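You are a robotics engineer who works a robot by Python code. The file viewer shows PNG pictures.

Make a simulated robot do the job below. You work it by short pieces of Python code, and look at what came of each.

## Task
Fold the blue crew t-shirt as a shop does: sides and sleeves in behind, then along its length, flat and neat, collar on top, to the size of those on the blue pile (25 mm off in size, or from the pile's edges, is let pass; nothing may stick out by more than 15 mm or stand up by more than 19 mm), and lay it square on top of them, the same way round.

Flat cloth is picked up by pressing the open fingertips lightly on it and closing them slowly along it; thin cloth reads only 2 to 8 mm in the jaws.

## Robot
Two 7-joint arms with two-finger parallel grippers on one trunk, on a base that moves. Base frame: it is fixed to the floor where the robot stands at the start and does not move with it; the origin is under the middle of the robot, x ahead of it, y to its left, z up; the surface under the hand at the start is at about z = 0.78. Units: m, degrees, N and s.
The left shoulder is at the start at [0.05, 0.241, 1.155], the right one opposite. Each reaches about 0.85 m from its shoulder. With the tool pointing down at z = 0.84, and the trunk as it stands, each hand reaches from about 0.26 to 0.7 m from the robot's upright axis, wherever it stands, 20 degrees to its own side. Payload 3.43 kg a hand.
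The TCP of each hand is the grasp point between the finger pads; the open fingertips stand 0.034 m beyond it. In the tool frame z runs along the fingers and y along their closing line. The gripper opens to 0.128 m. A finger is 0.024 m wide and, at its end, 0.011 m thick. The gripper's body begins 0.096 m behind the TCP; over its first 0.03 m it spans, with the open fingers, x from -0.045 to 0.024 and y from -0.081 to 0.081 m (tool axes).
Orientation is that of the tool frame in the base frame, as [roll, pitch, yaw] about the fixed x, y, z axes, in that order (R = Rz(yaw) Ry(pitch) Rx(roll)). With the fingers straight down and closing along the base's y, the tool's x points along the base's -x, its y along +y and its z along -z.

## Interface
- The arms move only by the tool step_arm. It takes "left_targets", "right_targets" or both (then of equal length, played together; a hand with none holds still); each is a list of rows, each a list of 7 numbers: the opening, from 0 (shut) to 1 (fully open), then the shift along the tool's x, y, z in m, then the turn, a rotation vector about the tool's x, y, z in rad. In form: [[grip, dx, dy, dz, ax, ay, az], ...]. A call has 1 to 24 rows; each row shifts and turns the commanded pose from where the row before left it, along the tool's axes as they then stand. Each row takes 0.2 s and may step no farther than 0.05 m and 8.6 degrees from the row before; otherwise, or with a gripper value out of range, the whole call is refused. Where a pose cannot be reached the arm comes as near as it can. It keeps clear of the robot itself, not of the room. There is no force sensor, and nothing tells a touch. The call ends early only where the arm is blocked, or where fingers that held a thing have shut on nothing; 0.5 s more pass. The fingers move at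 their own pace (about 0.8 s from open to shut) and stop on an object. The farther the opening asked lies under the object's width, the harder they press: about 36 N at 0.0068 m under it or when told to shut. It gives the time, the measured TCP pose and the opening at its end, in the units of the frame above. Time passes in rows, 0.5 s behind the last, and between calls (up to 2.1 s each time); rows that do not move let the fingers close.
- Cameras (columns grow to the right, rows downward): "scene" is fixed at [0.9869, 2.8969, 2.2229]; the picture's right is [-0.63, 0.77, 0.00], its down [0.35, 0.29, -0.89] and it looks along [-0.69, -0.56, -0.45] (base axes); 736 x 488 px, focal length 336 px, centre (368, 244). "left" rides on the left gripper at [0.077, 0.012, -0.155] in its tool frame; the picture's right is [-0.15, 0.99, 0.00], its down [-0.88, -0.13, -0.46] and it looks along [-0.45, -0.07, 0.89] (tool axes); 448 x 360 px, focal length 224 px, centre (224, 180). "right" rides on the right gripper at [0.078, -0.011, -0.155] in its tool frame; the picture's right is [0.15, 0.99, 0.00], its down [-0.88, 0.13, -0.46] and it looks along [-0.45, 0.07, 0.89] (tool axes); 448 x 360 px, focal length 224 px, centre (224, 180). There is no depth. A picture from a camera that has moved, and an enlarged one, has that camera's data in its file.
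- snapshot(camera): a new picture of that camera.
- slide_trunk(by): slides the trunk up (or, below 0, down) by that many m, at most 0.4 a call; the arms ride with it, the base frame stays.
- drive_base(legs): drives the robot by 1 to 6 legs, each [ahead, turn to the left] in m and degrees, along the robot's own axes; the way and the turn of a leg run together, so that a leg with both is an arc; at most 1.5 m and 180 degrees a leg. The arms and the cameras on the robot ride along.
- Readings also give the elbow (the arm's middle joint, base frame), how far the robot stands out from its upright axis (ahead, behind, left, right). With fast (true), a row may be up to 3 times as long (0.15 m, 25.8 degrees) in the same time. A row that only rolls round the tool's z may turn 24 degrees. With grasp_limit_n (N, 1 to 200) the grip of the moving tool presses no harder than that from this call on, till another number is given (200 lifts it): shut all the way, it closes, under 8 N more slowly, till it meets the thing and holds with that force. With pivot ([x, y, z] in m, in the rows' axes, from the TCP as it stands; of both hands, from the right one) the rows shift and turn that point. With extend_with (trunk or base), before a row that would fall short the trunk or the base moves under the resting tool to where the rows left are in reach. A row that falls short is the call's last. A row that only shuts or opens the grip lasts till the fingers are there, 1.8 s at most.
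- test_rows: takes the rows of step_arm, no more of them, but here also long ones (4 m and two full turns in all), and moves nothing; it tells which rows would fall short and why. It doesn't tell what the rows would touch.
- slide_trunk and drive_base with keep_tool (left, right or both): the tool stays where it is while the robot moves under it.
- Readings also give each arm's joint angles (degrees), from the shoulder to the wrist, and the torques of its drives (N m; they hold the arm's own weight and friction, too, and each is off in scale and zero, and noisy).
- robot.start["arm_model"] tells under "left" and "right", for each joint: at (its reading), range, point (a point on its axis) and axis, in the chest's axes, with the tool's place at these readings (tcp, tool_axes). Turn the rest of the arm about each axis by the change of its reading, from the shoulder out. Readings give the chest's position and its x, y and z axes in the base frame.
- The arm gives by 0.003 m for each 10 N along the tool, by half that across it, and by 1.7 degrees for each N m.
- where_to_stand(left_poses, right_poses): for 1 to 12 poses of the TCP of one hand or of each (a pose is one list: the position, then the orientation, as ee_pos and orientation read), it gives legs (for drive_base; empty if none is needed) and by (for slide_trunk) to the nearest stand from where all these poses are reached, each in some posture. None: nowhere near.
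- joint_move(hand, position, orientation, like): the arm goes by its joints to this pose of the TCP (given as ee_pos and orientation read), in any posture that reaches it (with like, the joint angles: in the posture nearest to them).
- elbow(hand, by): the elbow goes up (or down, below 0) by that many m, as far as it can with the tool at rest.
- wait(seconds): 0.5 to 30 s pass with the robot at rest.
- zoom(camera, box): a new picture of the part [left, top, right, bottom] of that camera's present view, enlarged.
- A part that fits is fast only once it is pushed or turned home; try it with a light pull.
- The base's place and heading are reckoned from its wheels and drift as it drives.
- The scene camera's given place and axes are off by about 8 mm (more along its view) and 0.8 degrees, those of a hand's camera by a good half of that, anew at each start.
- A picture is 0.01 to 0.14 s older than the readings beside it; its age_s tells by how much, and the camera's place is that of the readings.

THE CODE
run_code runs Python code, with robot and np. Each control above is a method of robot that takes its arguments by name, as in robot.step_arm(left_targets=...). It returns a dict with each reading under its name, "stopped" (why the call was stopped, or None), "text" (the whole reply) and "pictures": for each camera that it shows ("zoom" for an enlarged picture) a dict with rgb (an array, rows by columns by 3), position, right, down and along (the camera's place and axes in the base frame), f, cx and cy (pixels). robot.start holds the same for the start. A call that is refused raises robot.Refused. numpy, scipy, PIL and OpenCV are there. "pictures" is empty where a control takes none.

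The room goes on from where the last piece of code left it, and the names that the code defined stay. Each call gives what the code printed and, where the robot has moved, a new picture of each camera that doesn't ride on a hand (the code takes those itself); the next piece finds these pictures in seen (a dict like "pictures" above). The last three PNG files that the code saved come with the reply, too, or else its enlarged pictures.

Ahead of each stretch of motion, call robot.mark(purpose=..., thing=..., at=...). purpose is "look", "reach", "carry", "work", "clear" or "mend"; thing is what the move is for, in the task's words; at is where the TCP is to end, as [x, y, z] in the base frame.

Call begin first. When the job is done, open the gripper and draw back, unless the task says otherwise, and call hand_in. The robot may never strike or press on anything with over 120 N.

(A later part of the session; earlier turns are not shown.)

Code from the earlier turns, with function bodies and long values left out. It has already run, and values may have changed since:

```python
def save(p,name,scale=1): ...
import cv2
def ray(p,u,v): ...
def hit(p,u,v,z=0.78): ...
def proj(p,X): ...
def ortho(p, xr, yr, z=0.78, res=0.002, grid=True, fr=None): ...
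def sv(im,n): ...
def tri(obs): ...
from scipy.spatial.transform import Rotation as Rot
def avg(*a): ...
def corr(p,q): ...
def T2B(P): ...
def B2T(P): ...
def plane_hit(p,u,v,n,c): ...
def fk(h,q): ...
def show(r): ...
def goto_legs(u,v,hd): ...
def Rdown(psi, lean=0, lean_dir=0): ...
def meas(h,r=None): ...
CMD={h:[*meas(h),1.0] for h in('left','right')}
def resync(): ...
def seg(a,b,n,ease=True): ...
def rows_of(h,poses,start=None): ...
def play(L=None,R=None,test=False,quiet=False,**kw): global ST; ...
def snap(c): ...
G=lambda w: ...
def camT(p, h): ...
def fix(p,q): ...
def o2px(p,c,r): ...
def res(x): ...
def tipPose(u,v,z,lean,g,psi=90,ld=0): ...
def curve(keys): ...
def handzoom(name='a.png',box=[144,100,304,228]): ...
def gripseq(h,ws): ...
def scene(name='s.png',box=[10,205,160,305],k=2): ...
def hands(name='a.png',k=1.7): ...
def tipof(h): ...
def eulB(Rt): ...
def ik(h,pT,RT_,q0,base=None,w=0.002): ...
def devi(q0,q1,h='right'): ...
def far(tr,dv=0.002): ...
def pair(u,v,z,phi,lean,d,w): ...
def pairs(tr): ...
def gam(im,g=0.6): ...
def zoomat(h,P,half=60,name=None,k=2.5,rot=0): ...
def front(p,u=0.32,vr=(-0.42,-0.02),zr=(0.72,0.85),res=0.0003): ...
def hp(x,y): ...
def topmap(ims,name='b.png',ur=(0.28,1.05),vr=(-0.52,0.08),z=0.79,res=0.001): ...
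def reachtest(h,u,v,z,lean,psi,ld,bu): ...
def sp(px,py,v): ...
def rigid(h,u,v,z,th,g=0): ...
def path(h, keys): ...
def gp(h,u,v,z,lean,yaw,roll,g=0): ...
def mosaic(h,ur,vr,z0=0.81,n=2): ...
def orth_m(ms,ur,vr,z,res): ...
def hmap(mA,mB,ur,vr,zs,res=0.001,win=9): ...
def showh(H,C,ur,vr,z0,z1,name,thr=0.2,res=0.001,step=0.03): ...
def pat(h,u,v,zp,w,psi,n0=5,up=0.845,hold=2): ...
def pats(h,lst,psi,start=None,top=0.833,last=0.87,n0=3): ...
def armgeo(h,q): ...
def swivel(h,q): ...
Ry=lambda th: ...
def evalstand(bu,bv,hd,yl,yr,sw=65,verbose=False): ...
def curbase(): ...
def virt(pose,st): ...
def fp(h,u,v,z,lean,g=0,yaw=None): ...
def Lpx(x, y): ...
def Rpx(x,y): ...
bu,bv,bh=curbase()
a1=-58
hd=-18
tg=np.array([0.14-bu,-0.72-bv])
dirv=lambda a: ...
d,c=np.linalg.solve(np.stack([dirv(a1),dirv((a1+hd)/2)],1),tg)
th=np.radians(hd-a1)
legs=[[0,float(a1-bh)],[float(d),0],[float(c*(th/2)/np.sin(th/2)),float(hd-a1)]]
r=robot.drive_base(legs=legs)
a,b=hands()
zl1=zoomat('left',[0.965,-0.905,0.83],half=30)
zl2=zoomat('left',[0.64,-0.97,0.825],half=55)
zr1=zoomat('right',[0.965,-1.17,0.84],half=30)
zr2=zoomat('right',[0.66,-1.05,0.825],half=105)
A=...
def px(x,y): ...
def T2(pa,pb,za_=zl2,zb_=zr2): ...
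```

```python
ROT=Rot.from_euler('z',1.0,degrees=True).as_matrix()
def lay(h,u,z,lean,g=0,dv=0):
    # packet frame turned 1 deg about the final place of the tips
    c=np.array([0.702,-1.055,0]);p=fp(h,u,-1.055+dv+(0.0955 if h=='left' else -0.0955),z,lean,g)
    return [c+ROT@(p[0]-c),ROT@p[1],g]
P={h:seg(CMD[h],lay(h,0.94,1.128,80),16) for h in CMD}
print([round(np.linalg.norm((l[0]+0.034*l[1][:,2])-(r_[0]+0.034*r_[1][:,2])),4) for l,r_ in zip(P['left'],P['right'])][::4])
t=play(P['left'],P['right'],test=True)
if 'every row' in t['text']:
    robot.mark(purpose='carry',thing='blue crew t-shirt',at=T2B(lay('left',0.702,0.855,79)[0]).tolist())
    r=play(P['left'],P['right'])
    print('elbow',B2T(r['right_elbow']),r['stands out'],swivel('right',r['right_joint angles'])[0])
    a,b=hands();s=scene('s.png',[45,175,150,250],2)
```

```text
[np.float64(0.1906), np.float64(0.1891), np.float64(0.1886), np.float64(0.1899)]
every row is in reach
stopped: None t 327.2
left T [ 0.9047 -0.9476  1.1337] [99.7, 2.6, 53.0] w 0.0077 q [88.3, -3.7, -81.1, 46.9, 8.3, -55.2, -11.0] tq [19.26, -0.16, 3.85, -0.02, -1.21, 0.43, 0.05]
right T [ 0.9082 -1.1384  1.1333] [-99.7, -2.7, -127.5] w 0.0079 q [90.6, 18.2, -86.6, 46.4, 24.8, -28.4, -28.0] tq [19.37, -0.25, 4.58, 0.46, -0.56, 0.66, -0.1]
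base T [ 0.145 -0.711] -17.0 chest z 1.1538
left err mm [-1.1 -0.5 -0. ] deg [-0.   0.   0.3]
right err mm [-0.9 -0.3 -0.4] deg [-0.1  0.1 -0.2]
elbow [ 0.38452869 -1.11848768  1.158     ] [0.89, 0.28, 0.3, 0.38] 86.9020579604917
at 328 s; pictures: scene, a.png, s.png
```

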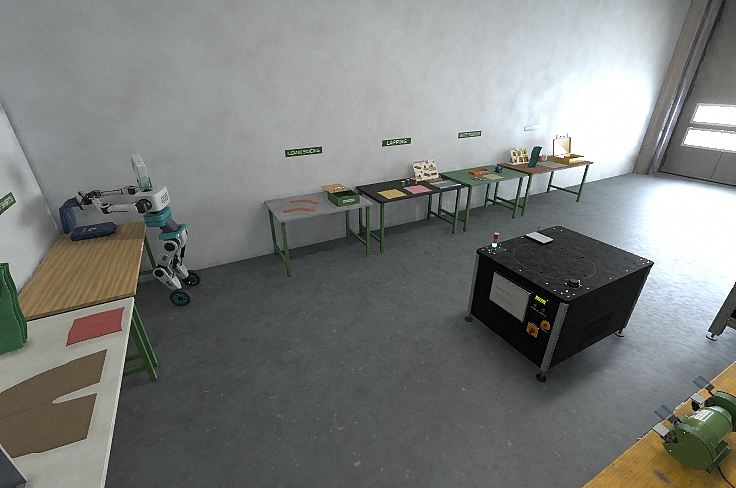

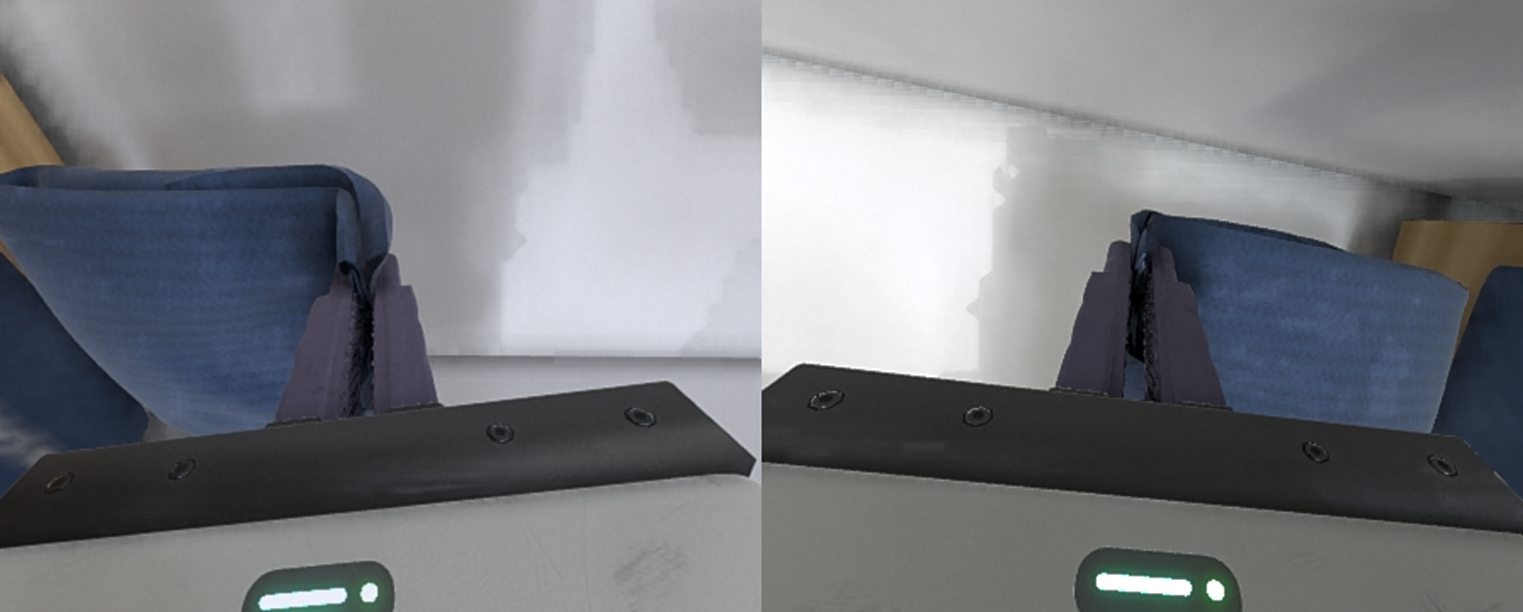

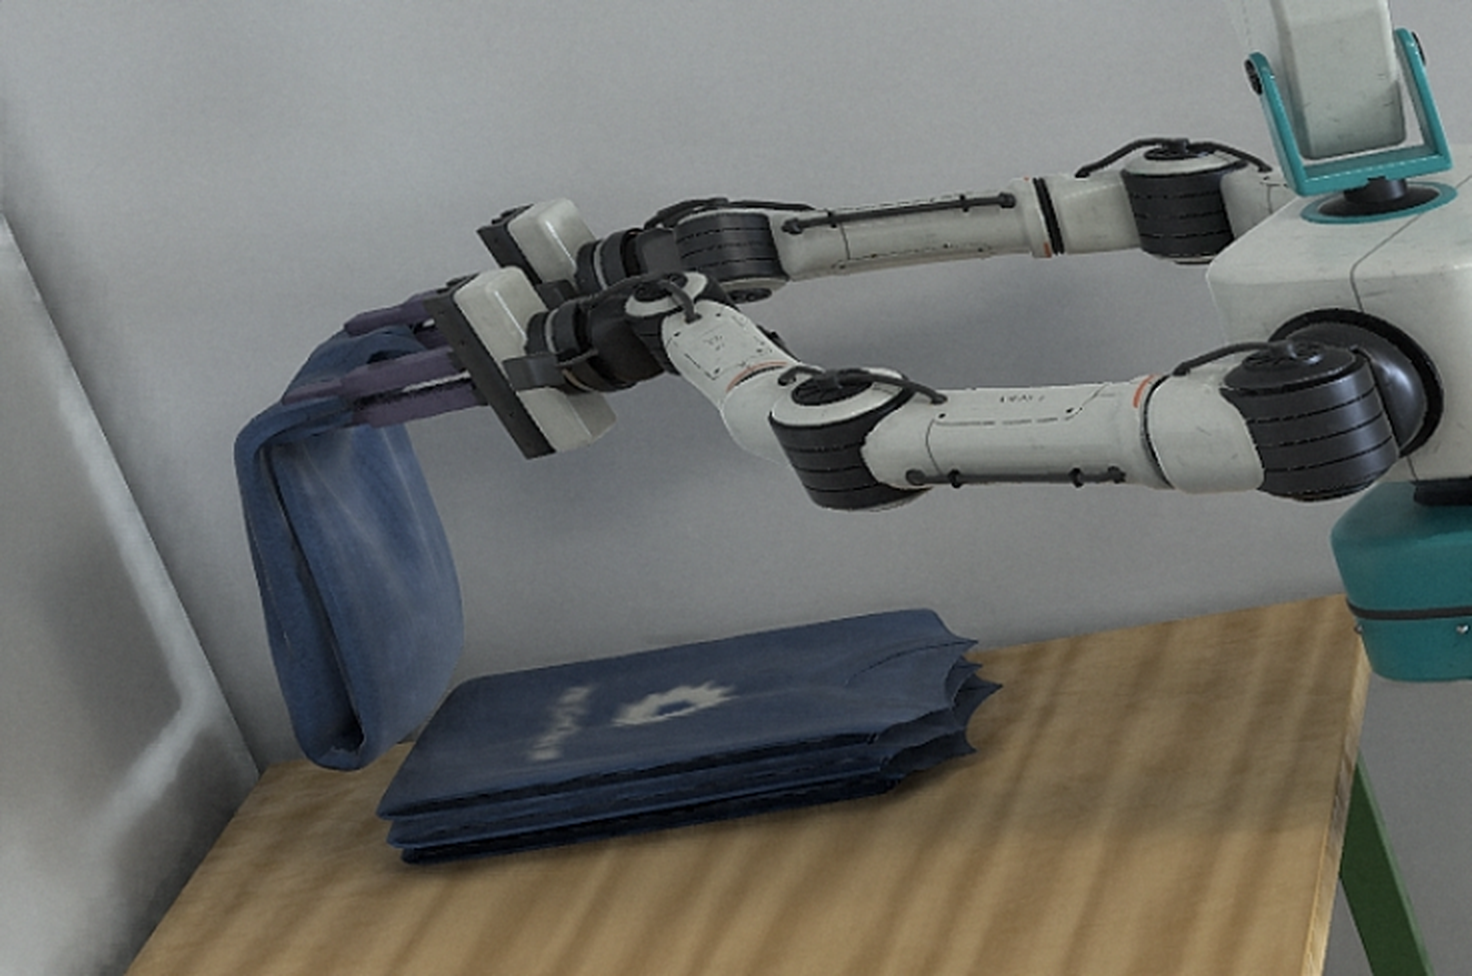

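```python
a,b=hands();s=scene('s.png',[58,205,98,245],2)
print('scene packet bottom L',[sp(x,y,v) for x,y in [(0,0)] for v in []])
for z in (0.86,0.87,0.88,0.89):
    print(z,'R bottom corner',np.round(B2T(hit(b,(1468-762)/1.7,288/1.7,z=z)),3),'bottom mid',np.round(B2T(hit(b,(1437-762)/1.7,428/1.7,z=z)),3),' L cam bottom',np.round(B2T(hit(a,2/1.7,238/1.7,z=z)),3),np.round(B2T(hit(a,90/1.7,355/1.7,z=z)),3))
print('pile far R',np.round(B2T(hit(b,(1497-762)/1.7,270/1.7,z=0.832)),3),'table corner',np.round(B2T(hit(b,(1402-762)/1.7,222/1.7,z=0.78)),3))
# wall corner line: intersect with back wall plane
for p in [(770,52),(1100,121),(1400,187)]:
    print('wall corner',[np.round(B2T(plane_hit(b,(p[0]-762)/1.7,p[1]/1.7,T2B([1,0,0]),uu)),3) for uu in (1.14,1.16,1.18)])
for p in [(450,355),(750,357)]:
    print('wall corner L',[np.round(B2T(plane_hit(a,p[0]/1.7,p[1]/1.7,T2B([1,0,0]),uu)),3) for uu in (1.14,1.16,1.18)])
```

```text
scene packet bottom L []
0.86 R bottom corner [ 0.973 -1.157  0.86 ] bottom mid [ 0.96  -1.044  0.86 ]  L cam bottom [ 0.974 -0.938  0.86 ] [ 0.964 -1.049  0.86 ]
0.87 R bottom corner [ 0.965 -1.157  0.87 ] bottom mid [ 0.953 -1.048  0.87 ]  L cam bottom [ 0.968 -0.935  0.87 ] [ 0.958 -1.043  0.87 ]
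0.88 R bottom corner [ 0.958 -1.158  0.88 ] bottom mid [ 0.946 -1.052  0.88 ]  L cam bottom [ 0.962 -0.932  0.88 ] [ 0.952 -1.036  0.88 ]
0.89 R bottom corner [ 0.951 -1.158  0.89 ] bottom mid [ 0.939 -1.057  0.89 ]  L cam bottom [ 0.955 -0.929  0.89 ] [ 0.946 -1.029  0.89 ]
pile far R [ 0.977 -1.173  0.832] table corner [ 1.126 -1.211  0.78 ]
wall corner [array([ 1.14 , -1.254,  1.399]), array([ 1.16 , -1.258,  1.411]), array([ 1.18 , -1.262,  1.422])]
wall corner [array([ 1.14 , -1.254,  1.139]), array([ 1.16 , -1.258,  1.137]), array([ 1.18 , -1.263,  1.135])]
wall corner [array([ 1.14 , -1.251,  0.783]), array([ 1.16 , -1.255,  0.763]), array([ 1.18 , -1.259,  0.744])]
wall corner L [array([ 1.14 , -1.244,  1.167]), array([ 1.16 , -1.266,  1.167]), array([ 1.18 , -1.289,  1.167])]
wall corner L [array([ 1.14 , -1.243,  1.528]), array([ 1.16 , -1.265,  1.548]), array([ 1.18 , -1.288,  1.568])]
at 328 s; pictures: a.png, s.png
```

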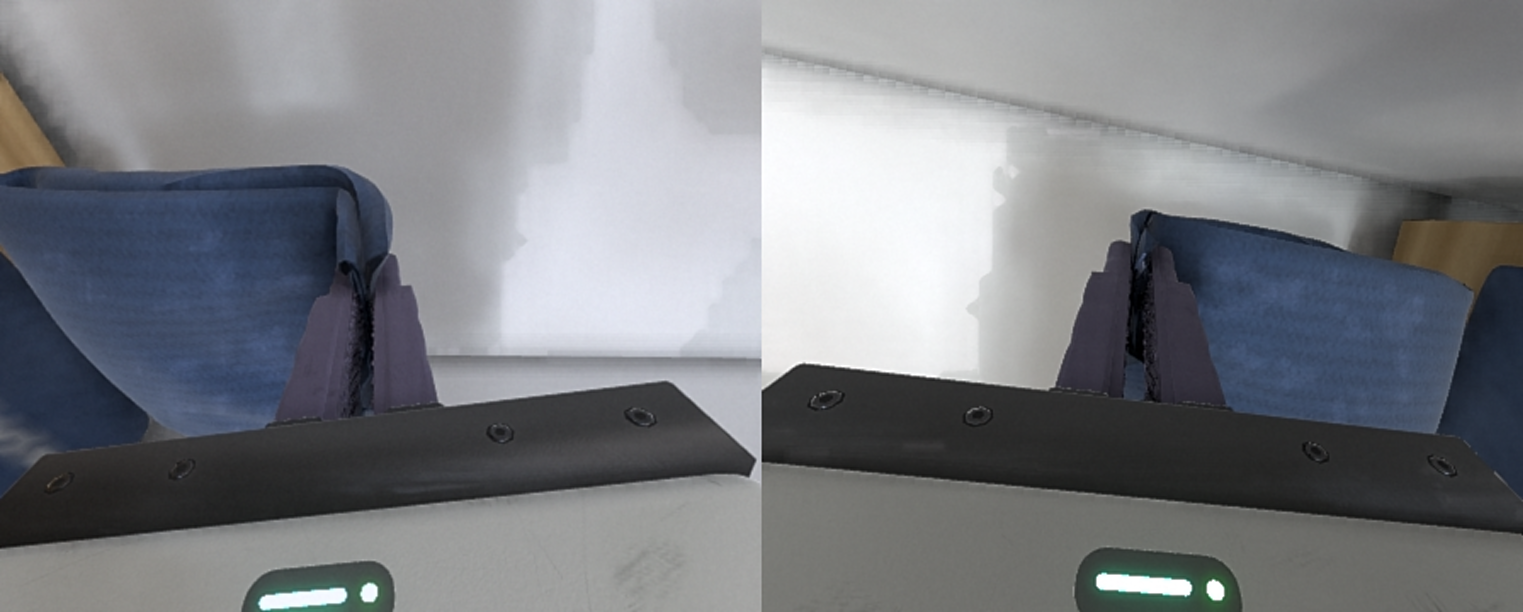

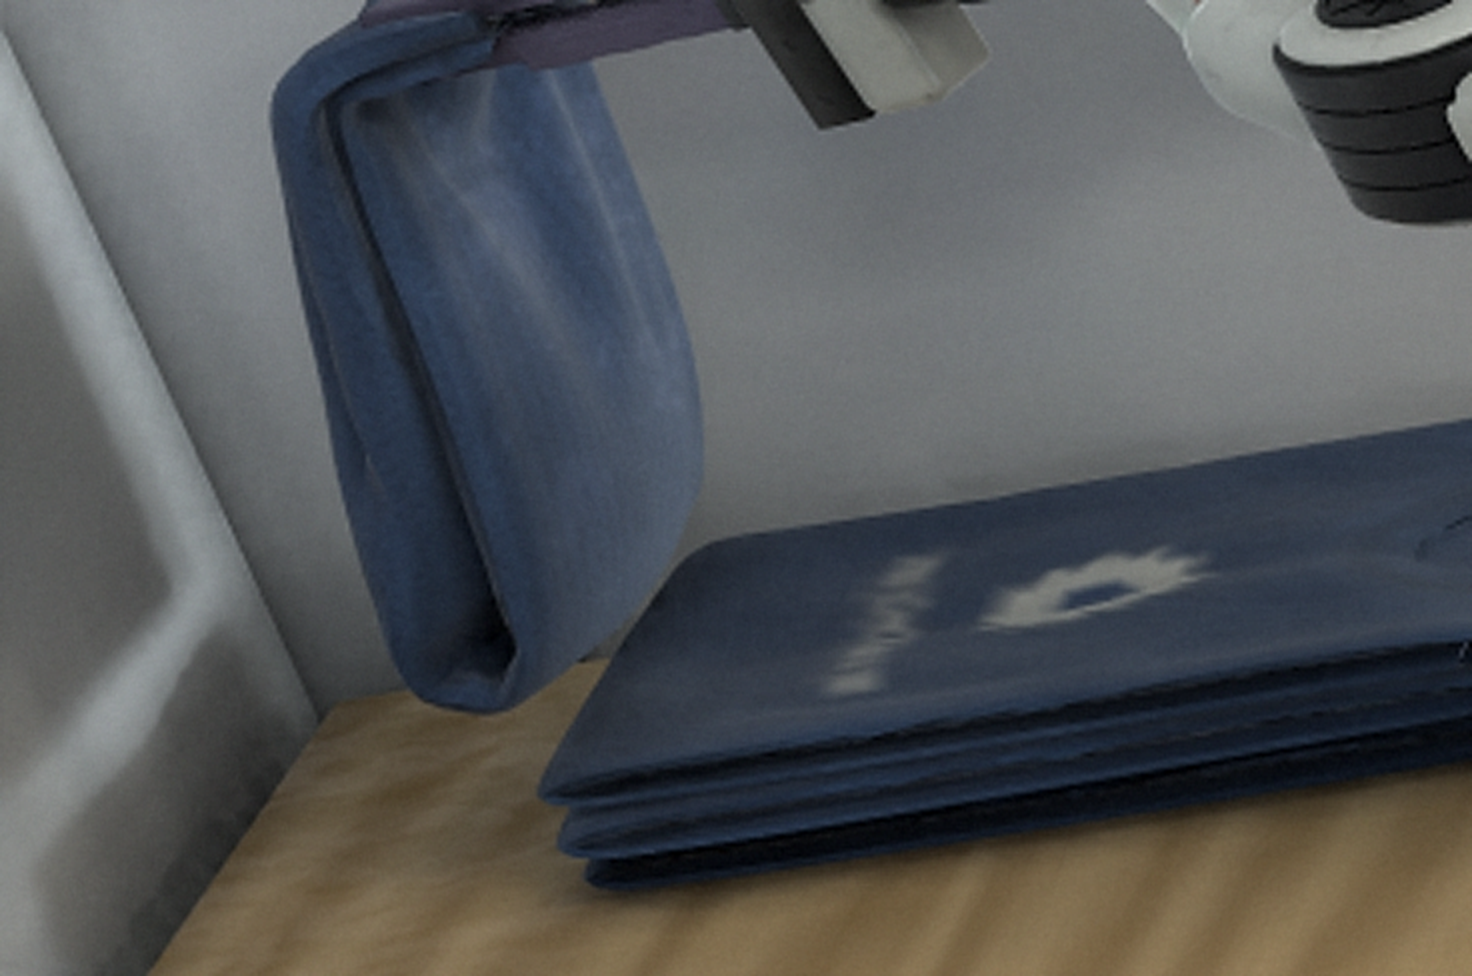

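```python
print('pile corner',sp(540,795,-0.92),'packet bottom',sp(490,712,-0.91),sp(420,695,-0.91),sp(515,660,-0.91))
for uu in (0.97,0.98,0.99):
    print(uu,[np.round(B2T(plane_hit(a,x/1.7,y/1.7,T2B([1,0,0]),uu)),3) for x,y in [(35,187),(180,187),(330,190)]],[np.round(B2T(plane_hit(b,(x-762)/1.7,y/1.7,T2B([1,0,0]),uu)),3) for x,y in [(1472,290),(1340,250),(1200,222)]])
robot.mark(purpose='carry',thing='blue crew t-shirt',at=T2B(lay('left',0.702,0.855,79)[0]).tolist())
r=robot.elbow(hand='right',by=-0.085);ST=r;show(r)
print('elbow',B2T(r['right_elbow']),r['stands out'],swivel('right',r['right_joint angles'])[0],meas('right')[0]-CMD['right'][0])
```

```text
pile corner [ 0.9536 -0.92    0.8378] packet bottom [ 0.9544 -0.91    0.8785] [ 0.9726 -0.91    0.8899] [ 0.9402 -0.91    0.8979]
0.97 [array([ 0.97 , -0.904,  0.923]), array([ 0.97 , -0.911,  1.019]), array([ 0.97 , -0.919,  1.107])] [array([ 0.97 , -1.156,  0.859]), array([ 0.97 , -1.17 ,  0.983]), array([ 0.97 , -1.175,  1.086])]
0.98 [array([ 0.98 , -0.907,  0.91 ]), array([ 0.98 , -0.915,  1.011]), array([ 0.98 , -0.923,  1.103])] [array([ 0.98 , -1.155,  0.845]), array([ 0.98 , -1.17 ,  0.975]), array([ 0.98 , -1.175,  1.082])]
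0.99 [array([ 0.99 , -0.911,  0.897]), array([ 0.99 , -0.919,  1.003]), array([ 0.99 , -0.928,  1.1  ])] [array([ 0.99 , -1.154,  0.832]), array([ 0.99 , -1.17 ,  0.967]), array([ 0.99 , -1.175,  1.078])]
stopped: None t 329.6
left T [ 0.9049 -0.9474  1.1337] [99.7, 2.5, 52.9] w 0.0077 q [88.5, -3.7, -81.2, 46.9, 8.5, -55.2, -11.0] tq [19.97, -0.11, 3.85, -0.01, -1.2, 0.4, 0.06]
right T [ 0.9082 -1.1381  1.1333] [-99.8, -2.7, -127.4] w 0.0079 q [73.6, 8.8, -35.3, 46.4, 9.7, -34.7, -65.0] tq [19.61, -0.49, 2.09, 5.13, -0.3, 1.32, -0.15]
base T [ 0.145 -0.711] -17.0 chest z 1.153
elbow [ 0.39650756 -1.07836902  1.081     ] [0.89, 0.28, 0.3, 0.35] 36.15103997332262 [-0.00091644 -0.00004084 -0.00040286]
at 330 s; pictures: scene
```

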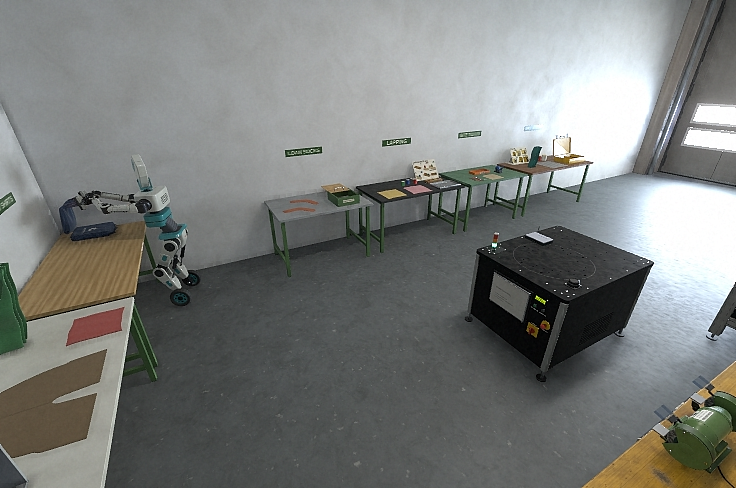

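```python
def laypath(keys):
    tr=curve(keys);return {h:[lay(h,k[0],k[1],k[2],0,k[3]) for k in tr] for h in CMD}
P=laypath([(0,0.94,1.128,80,0),(3,0.940,1.112,80,-0.010),(6,0.934,1.094,80,-0.011),(9,0.908,1.072,79,-0.010),(14,0.853,1.027,78,-0.007)])
t=play(P['left'],P['right'],test=True)
if 'every row' in t['text']:
    r=play(P['left'],P['right'])
    print('elbow',B2T(r['right_elbow']),r['stands out'],swivel('right',r['right_joint angles'])[0])
    a,b=hands();s=scene('s.png',[60,200,126,246],2)
```

```text
every row is in reach
stopped: None t 333.1
left T [ 0.8185 -0.9548  1.0341] [101.5, 3.0, 52.8] w 0.0077 q [78.1, 0.4, -86.4, 68.3, -0.7, -70.6, 0.3] tq [17.61, -1.61, 5.31, 0.21, -1.22, 0.21, 0.03]
right T [ 0.8215 -1.1461  1.0333] [-101.4, -3.3, -127.3] w 0.0079 q [49.5, 20.1, -31.0, 77.5, 3.8, -41.2, -60.3] tq [16.82, 1.18, 3.17, 4.87, -0.3, 1.16, -0.17]
base T [ 0.145 -0.711] -17.0 chest z 1.1544
left err mm [-0.7  0.8  0.3] deg [ 0.1 -0.1  0. ]
right err mm [-1.   0.5 -0.5] deg [-0.3 -0.1 -0.1]
elbow [ 0.31650548 -1.11756936  0.976     ] [0.81, 0.28, 0.29, 0.41] 36.12228612477032
at 334 s; pictures: scene, a.png, s.png
```

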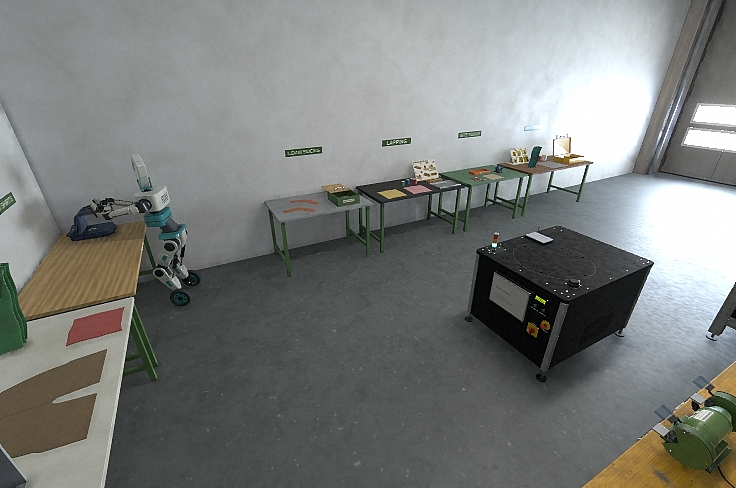

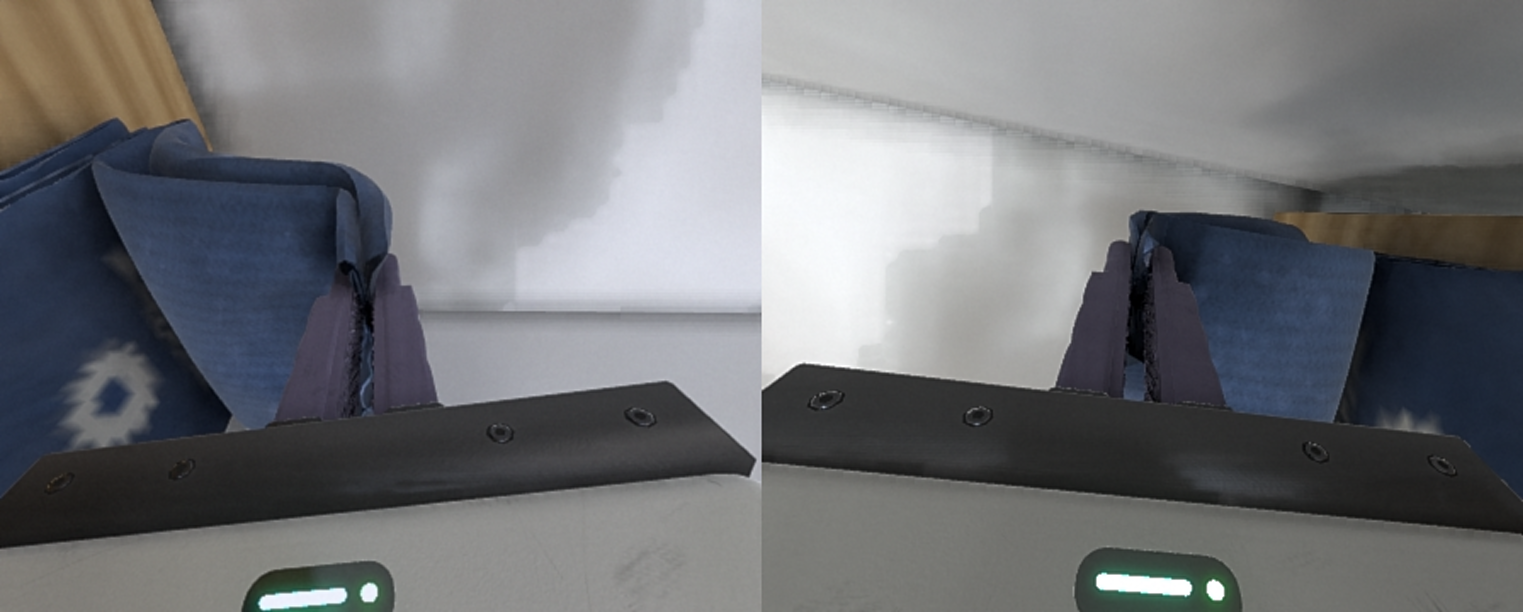

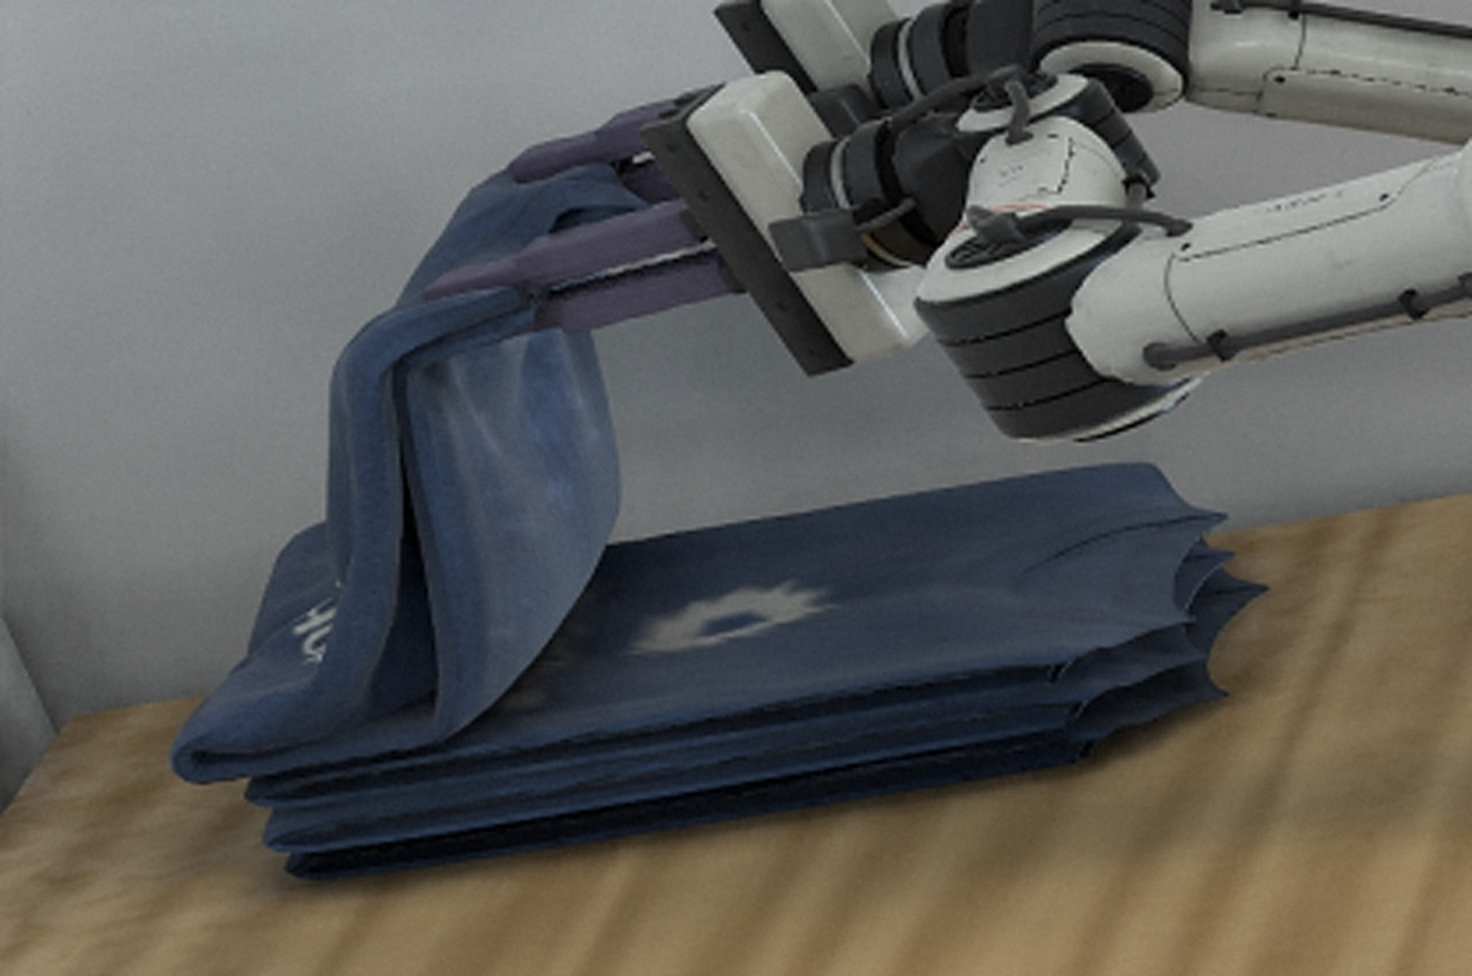

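```python
P=laypath([(0,0.853,1.027,78,-0.007),(5,0.78,0.968,78,-0.004),(10,0.733,0.91,78,-0.001),(13,0.719,0.882,78,0)])
t=play(P['left'],P['right'],test=True)
if 'every row' in t['text']:
    r=play(P['left'],P['right'])
    print('elbow',B2T(r['right_elbow']),r['stands out'],swivel('right',r['right_joint angles'])[0])
    a,b=hands();s=scene('s.png',[62,208,122,248],2)
```

```text
every row is in reach
stopped: None t 336.8
left T [ 0.6836 -0.9513  0.8886] [101.4, 3.0, 52.8] w 0.0077 q [62.2, -2.5, -99.3, 79.1, -15.3, -87.2, 14.8] tq [13.87, -3.23, 5.06, 1.39, -1.18, -0.11, 0.02]
right T [ 0.6873 -1.1412  0.8888] [-101.5, -3.2, -127.2] w 0.0079 q [15.4, 27.8, -22.9, 99.2, -12.3, -32.1, -49.0] tq [10.79, 2.92, 3.19, 5.31, -0.33, 0.77, -0.12]
base T [ 0.145 -0.711] -17.0 chest z 1.1533
left err mm [-1.4 -0.3 -0.2] deg [ 0.  -0.2  0. ]
right err mm [-1.1  0.7 -0. ] deg [-0.1 -0.1  0. ]
elbow [ 0.16797831 -1.11462338  0.89      ] [0.68, 0.28, 0.29, 0.45] 37.045020999847715
at 337 s; pictures: scene, a.png, s.png
```

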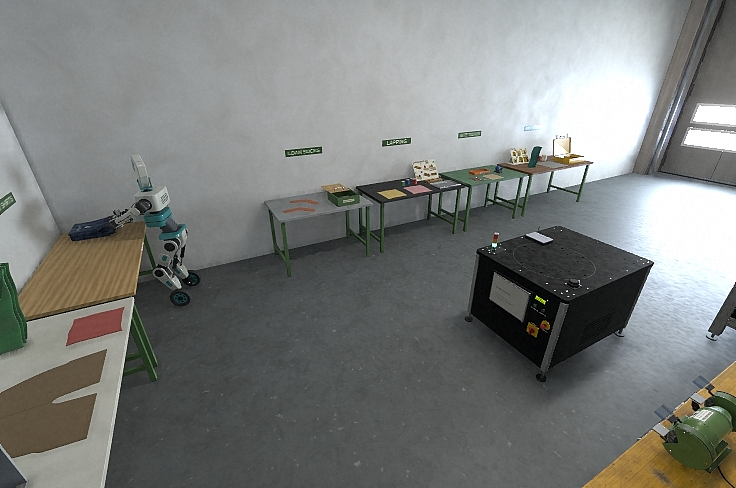

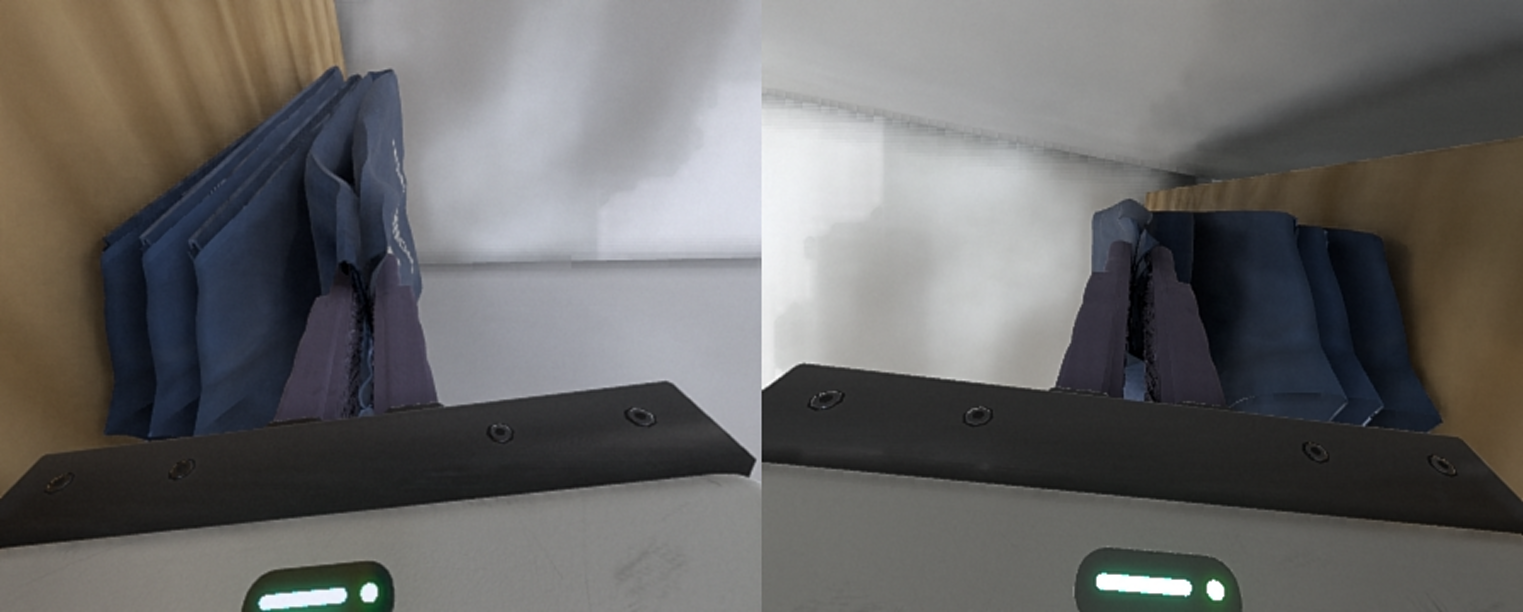

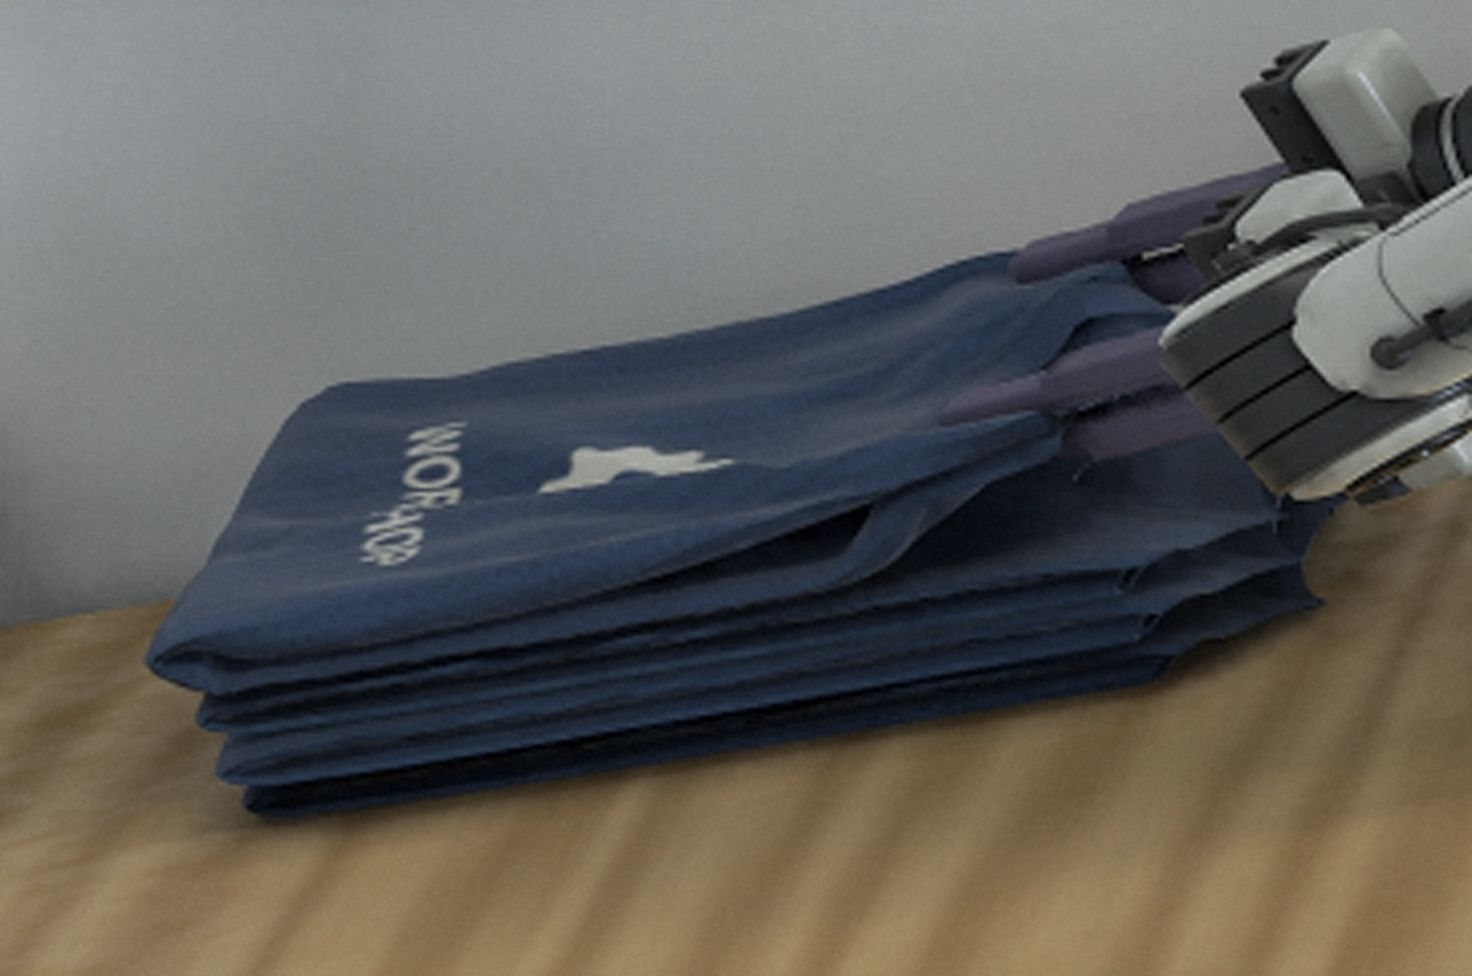

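```python
print('pile corner',sp(197,715,-0.92),'packet corner',sp(146,662,-0.925))
P=laypath([(0,0.719,0.882,78,0),(3,0.709,0.868,78,0),(6,0.703,0.858,78,0)])
t=play(P['left'],P['right'],test=True)
if 'every row' in t['text']:
    r=play(P['left'],P['right'])
    a,b=hands();s=scene('s.png',[62,208,122,248],2)
```

```text
pile corner [ 0.9532 -0.92    0.8406] packet corner [ 0.9627 -0.925   0.864 ]
every row is in reach
stopped: None t 338.7
left T [ 0.6682 -0.9508  0.8646] [101.4, 3.0, 52.7] w 0.0077 q [59.2, -3.7, -101.0, 77.6, -17.7, -87.9, 16.8] tq [13.03, -3.26, 4.54, 1.75, -1.18, -0.21, 0.02]
right T [ 0.671  -1.142   0.8652] [-101.5, -3.2, -127.2] w 0.0079 q [10.9, 27.2, -21.0, 99.2, -15.7, -28.7, -47.6] tq [9.92, 3.19, 3.21, 6.02, -0.36, 0.77, -0.13]
base T [ 0.145 -0.711] -17.0 chest z 1.1533
left err mm [-0.9  0.5 -0.2] deg [ 0.  -0.2 -0.1]
right err mm [-1.4  0.3  0.4] deg [-0.1 -0.1  0. ]
at 339 s; pictures: scene, a.png, s.png
```

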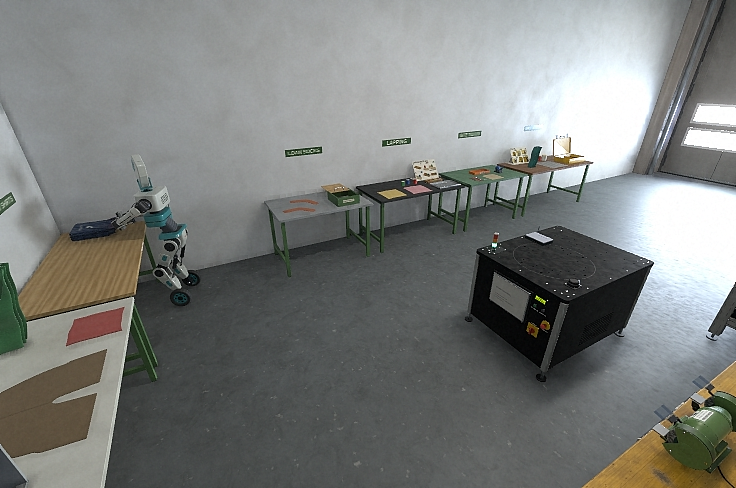

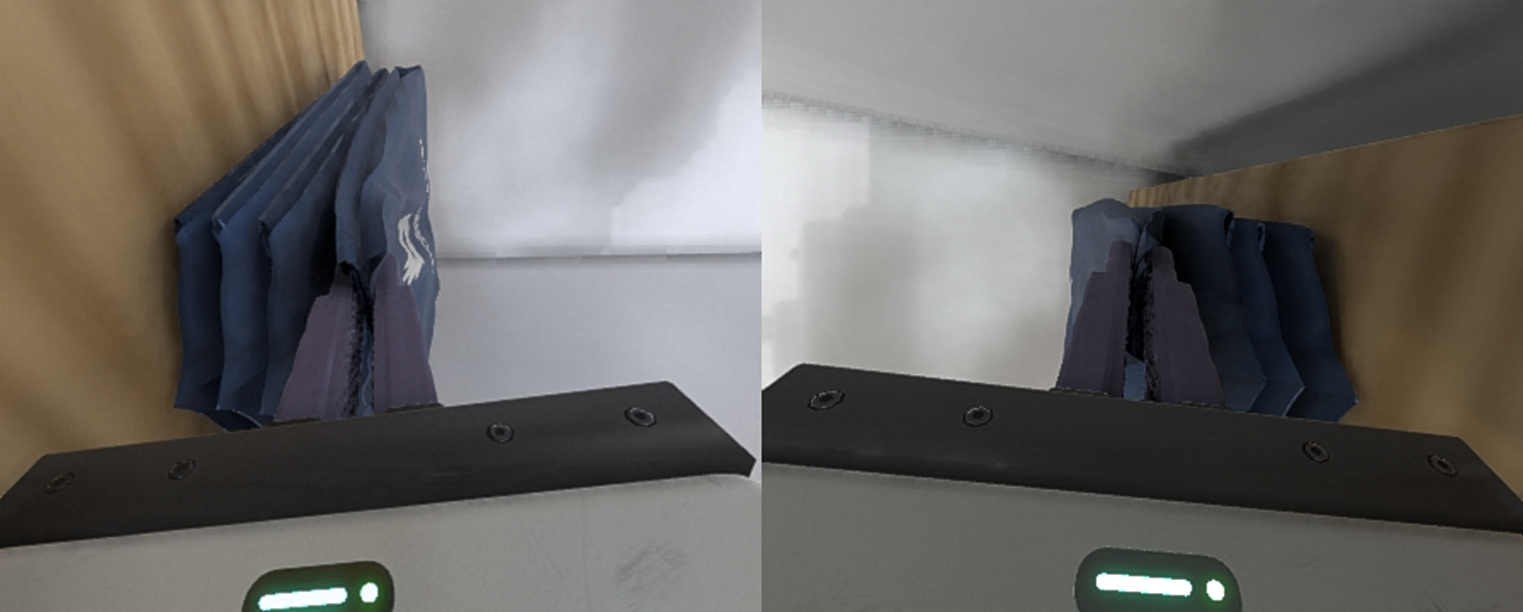

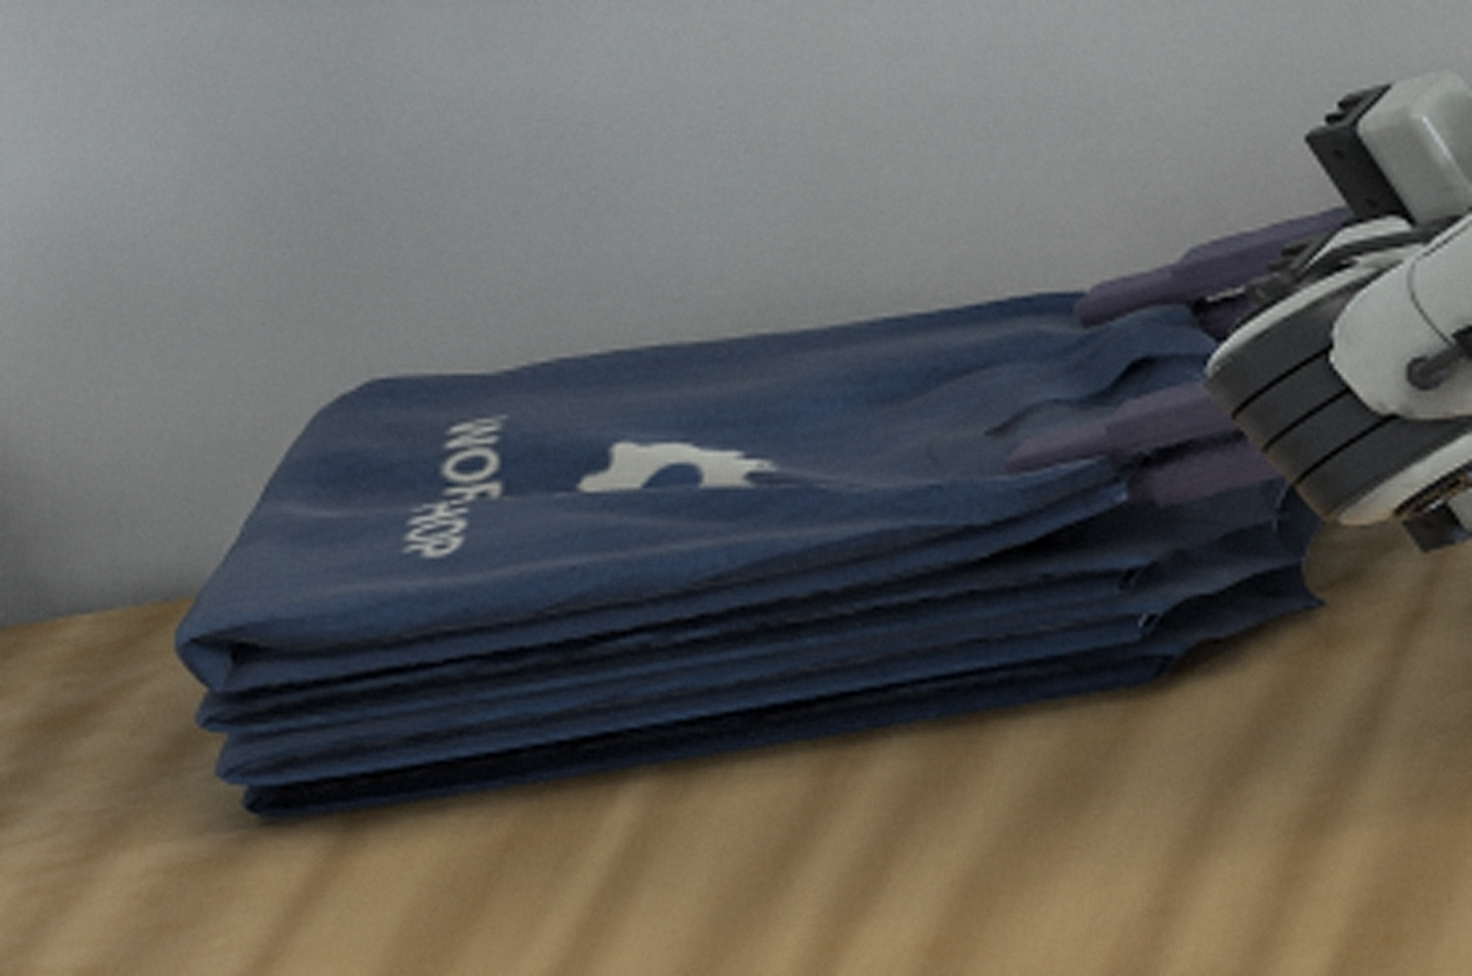

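```python
tr=curve([(0,0.703,0.858,78,0.008,0),(3,0.703,0.868,78,0.030,0),(4,0.703,0.869,78,0.032,0),(9,0.655,0.868,78,0.032,0),(13,0.612,0.868,78,0.032,0.002),(16,0.600,0.90,75,0.032,0.01),(22,0.65,0.99,62,0.032,0.04)])
P={h:[lay(h,k[0],k[1],k[2],G(k[3]),k[4]) for k in tr] for h in CMD}
t=play(P['left'],P['right'],test=True)
if 'every row' in t['text']:
    robot.mark(purpose='clear',thing='blue crew t-shirt',at=T2B(P['left'][-1][0]).tolist())
    r=play(P['left'],P['right'])
    print('elbow',B2T(r['right_elbow']),r['stands out'],swivel('right',r['right_joint angles'])[0])
    a,b=hands();topmap([a,b],ur=(0.58,1.03),vr=(-1.25,-0.85),res=0.0006,z=0.855);s=scene('s.png',[62,208,122,248],2)
```

```text
every row is in reach
stopped: None t 343.7
left T [ 0.6168 -0.912   1.0057] [117.0, 7.0, 53.9] w 0.0328 q [66.1, 1.7, -78.2, 107.8, 3.1, -107.5, -2.6] tq [12.68, -1.73, 4.71, 1.44, -1.12, 0.28, 0.07]
right T [ 0.6203 -1.1024  1.0057] [-117.4, -7.1, -125.8] w 0.033 q [29.9, 36.7, -24.8, 125.8, 14.2, -79.1, -59.4] tq [10.21, 3.97, 4.07, 3.41, -0.59, 0.95, -0.11]
base T [ 0.145 -0.711] -17.0 chest z 1.1536
left err mm [-1.7  0.2  0.3] deg [-0.1 -0.2 -0.2]
right err mm [-1.5  0.7  0.3] deg [-0.1  0.2  0. ]
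elbow [ 0.20361538 -1.16890965  0.943     ] [0.62, 0.28, 0.3, 0.49] 43.2320793622224
at 344 s; pictures: scene, a.png, b.png, s.png
```

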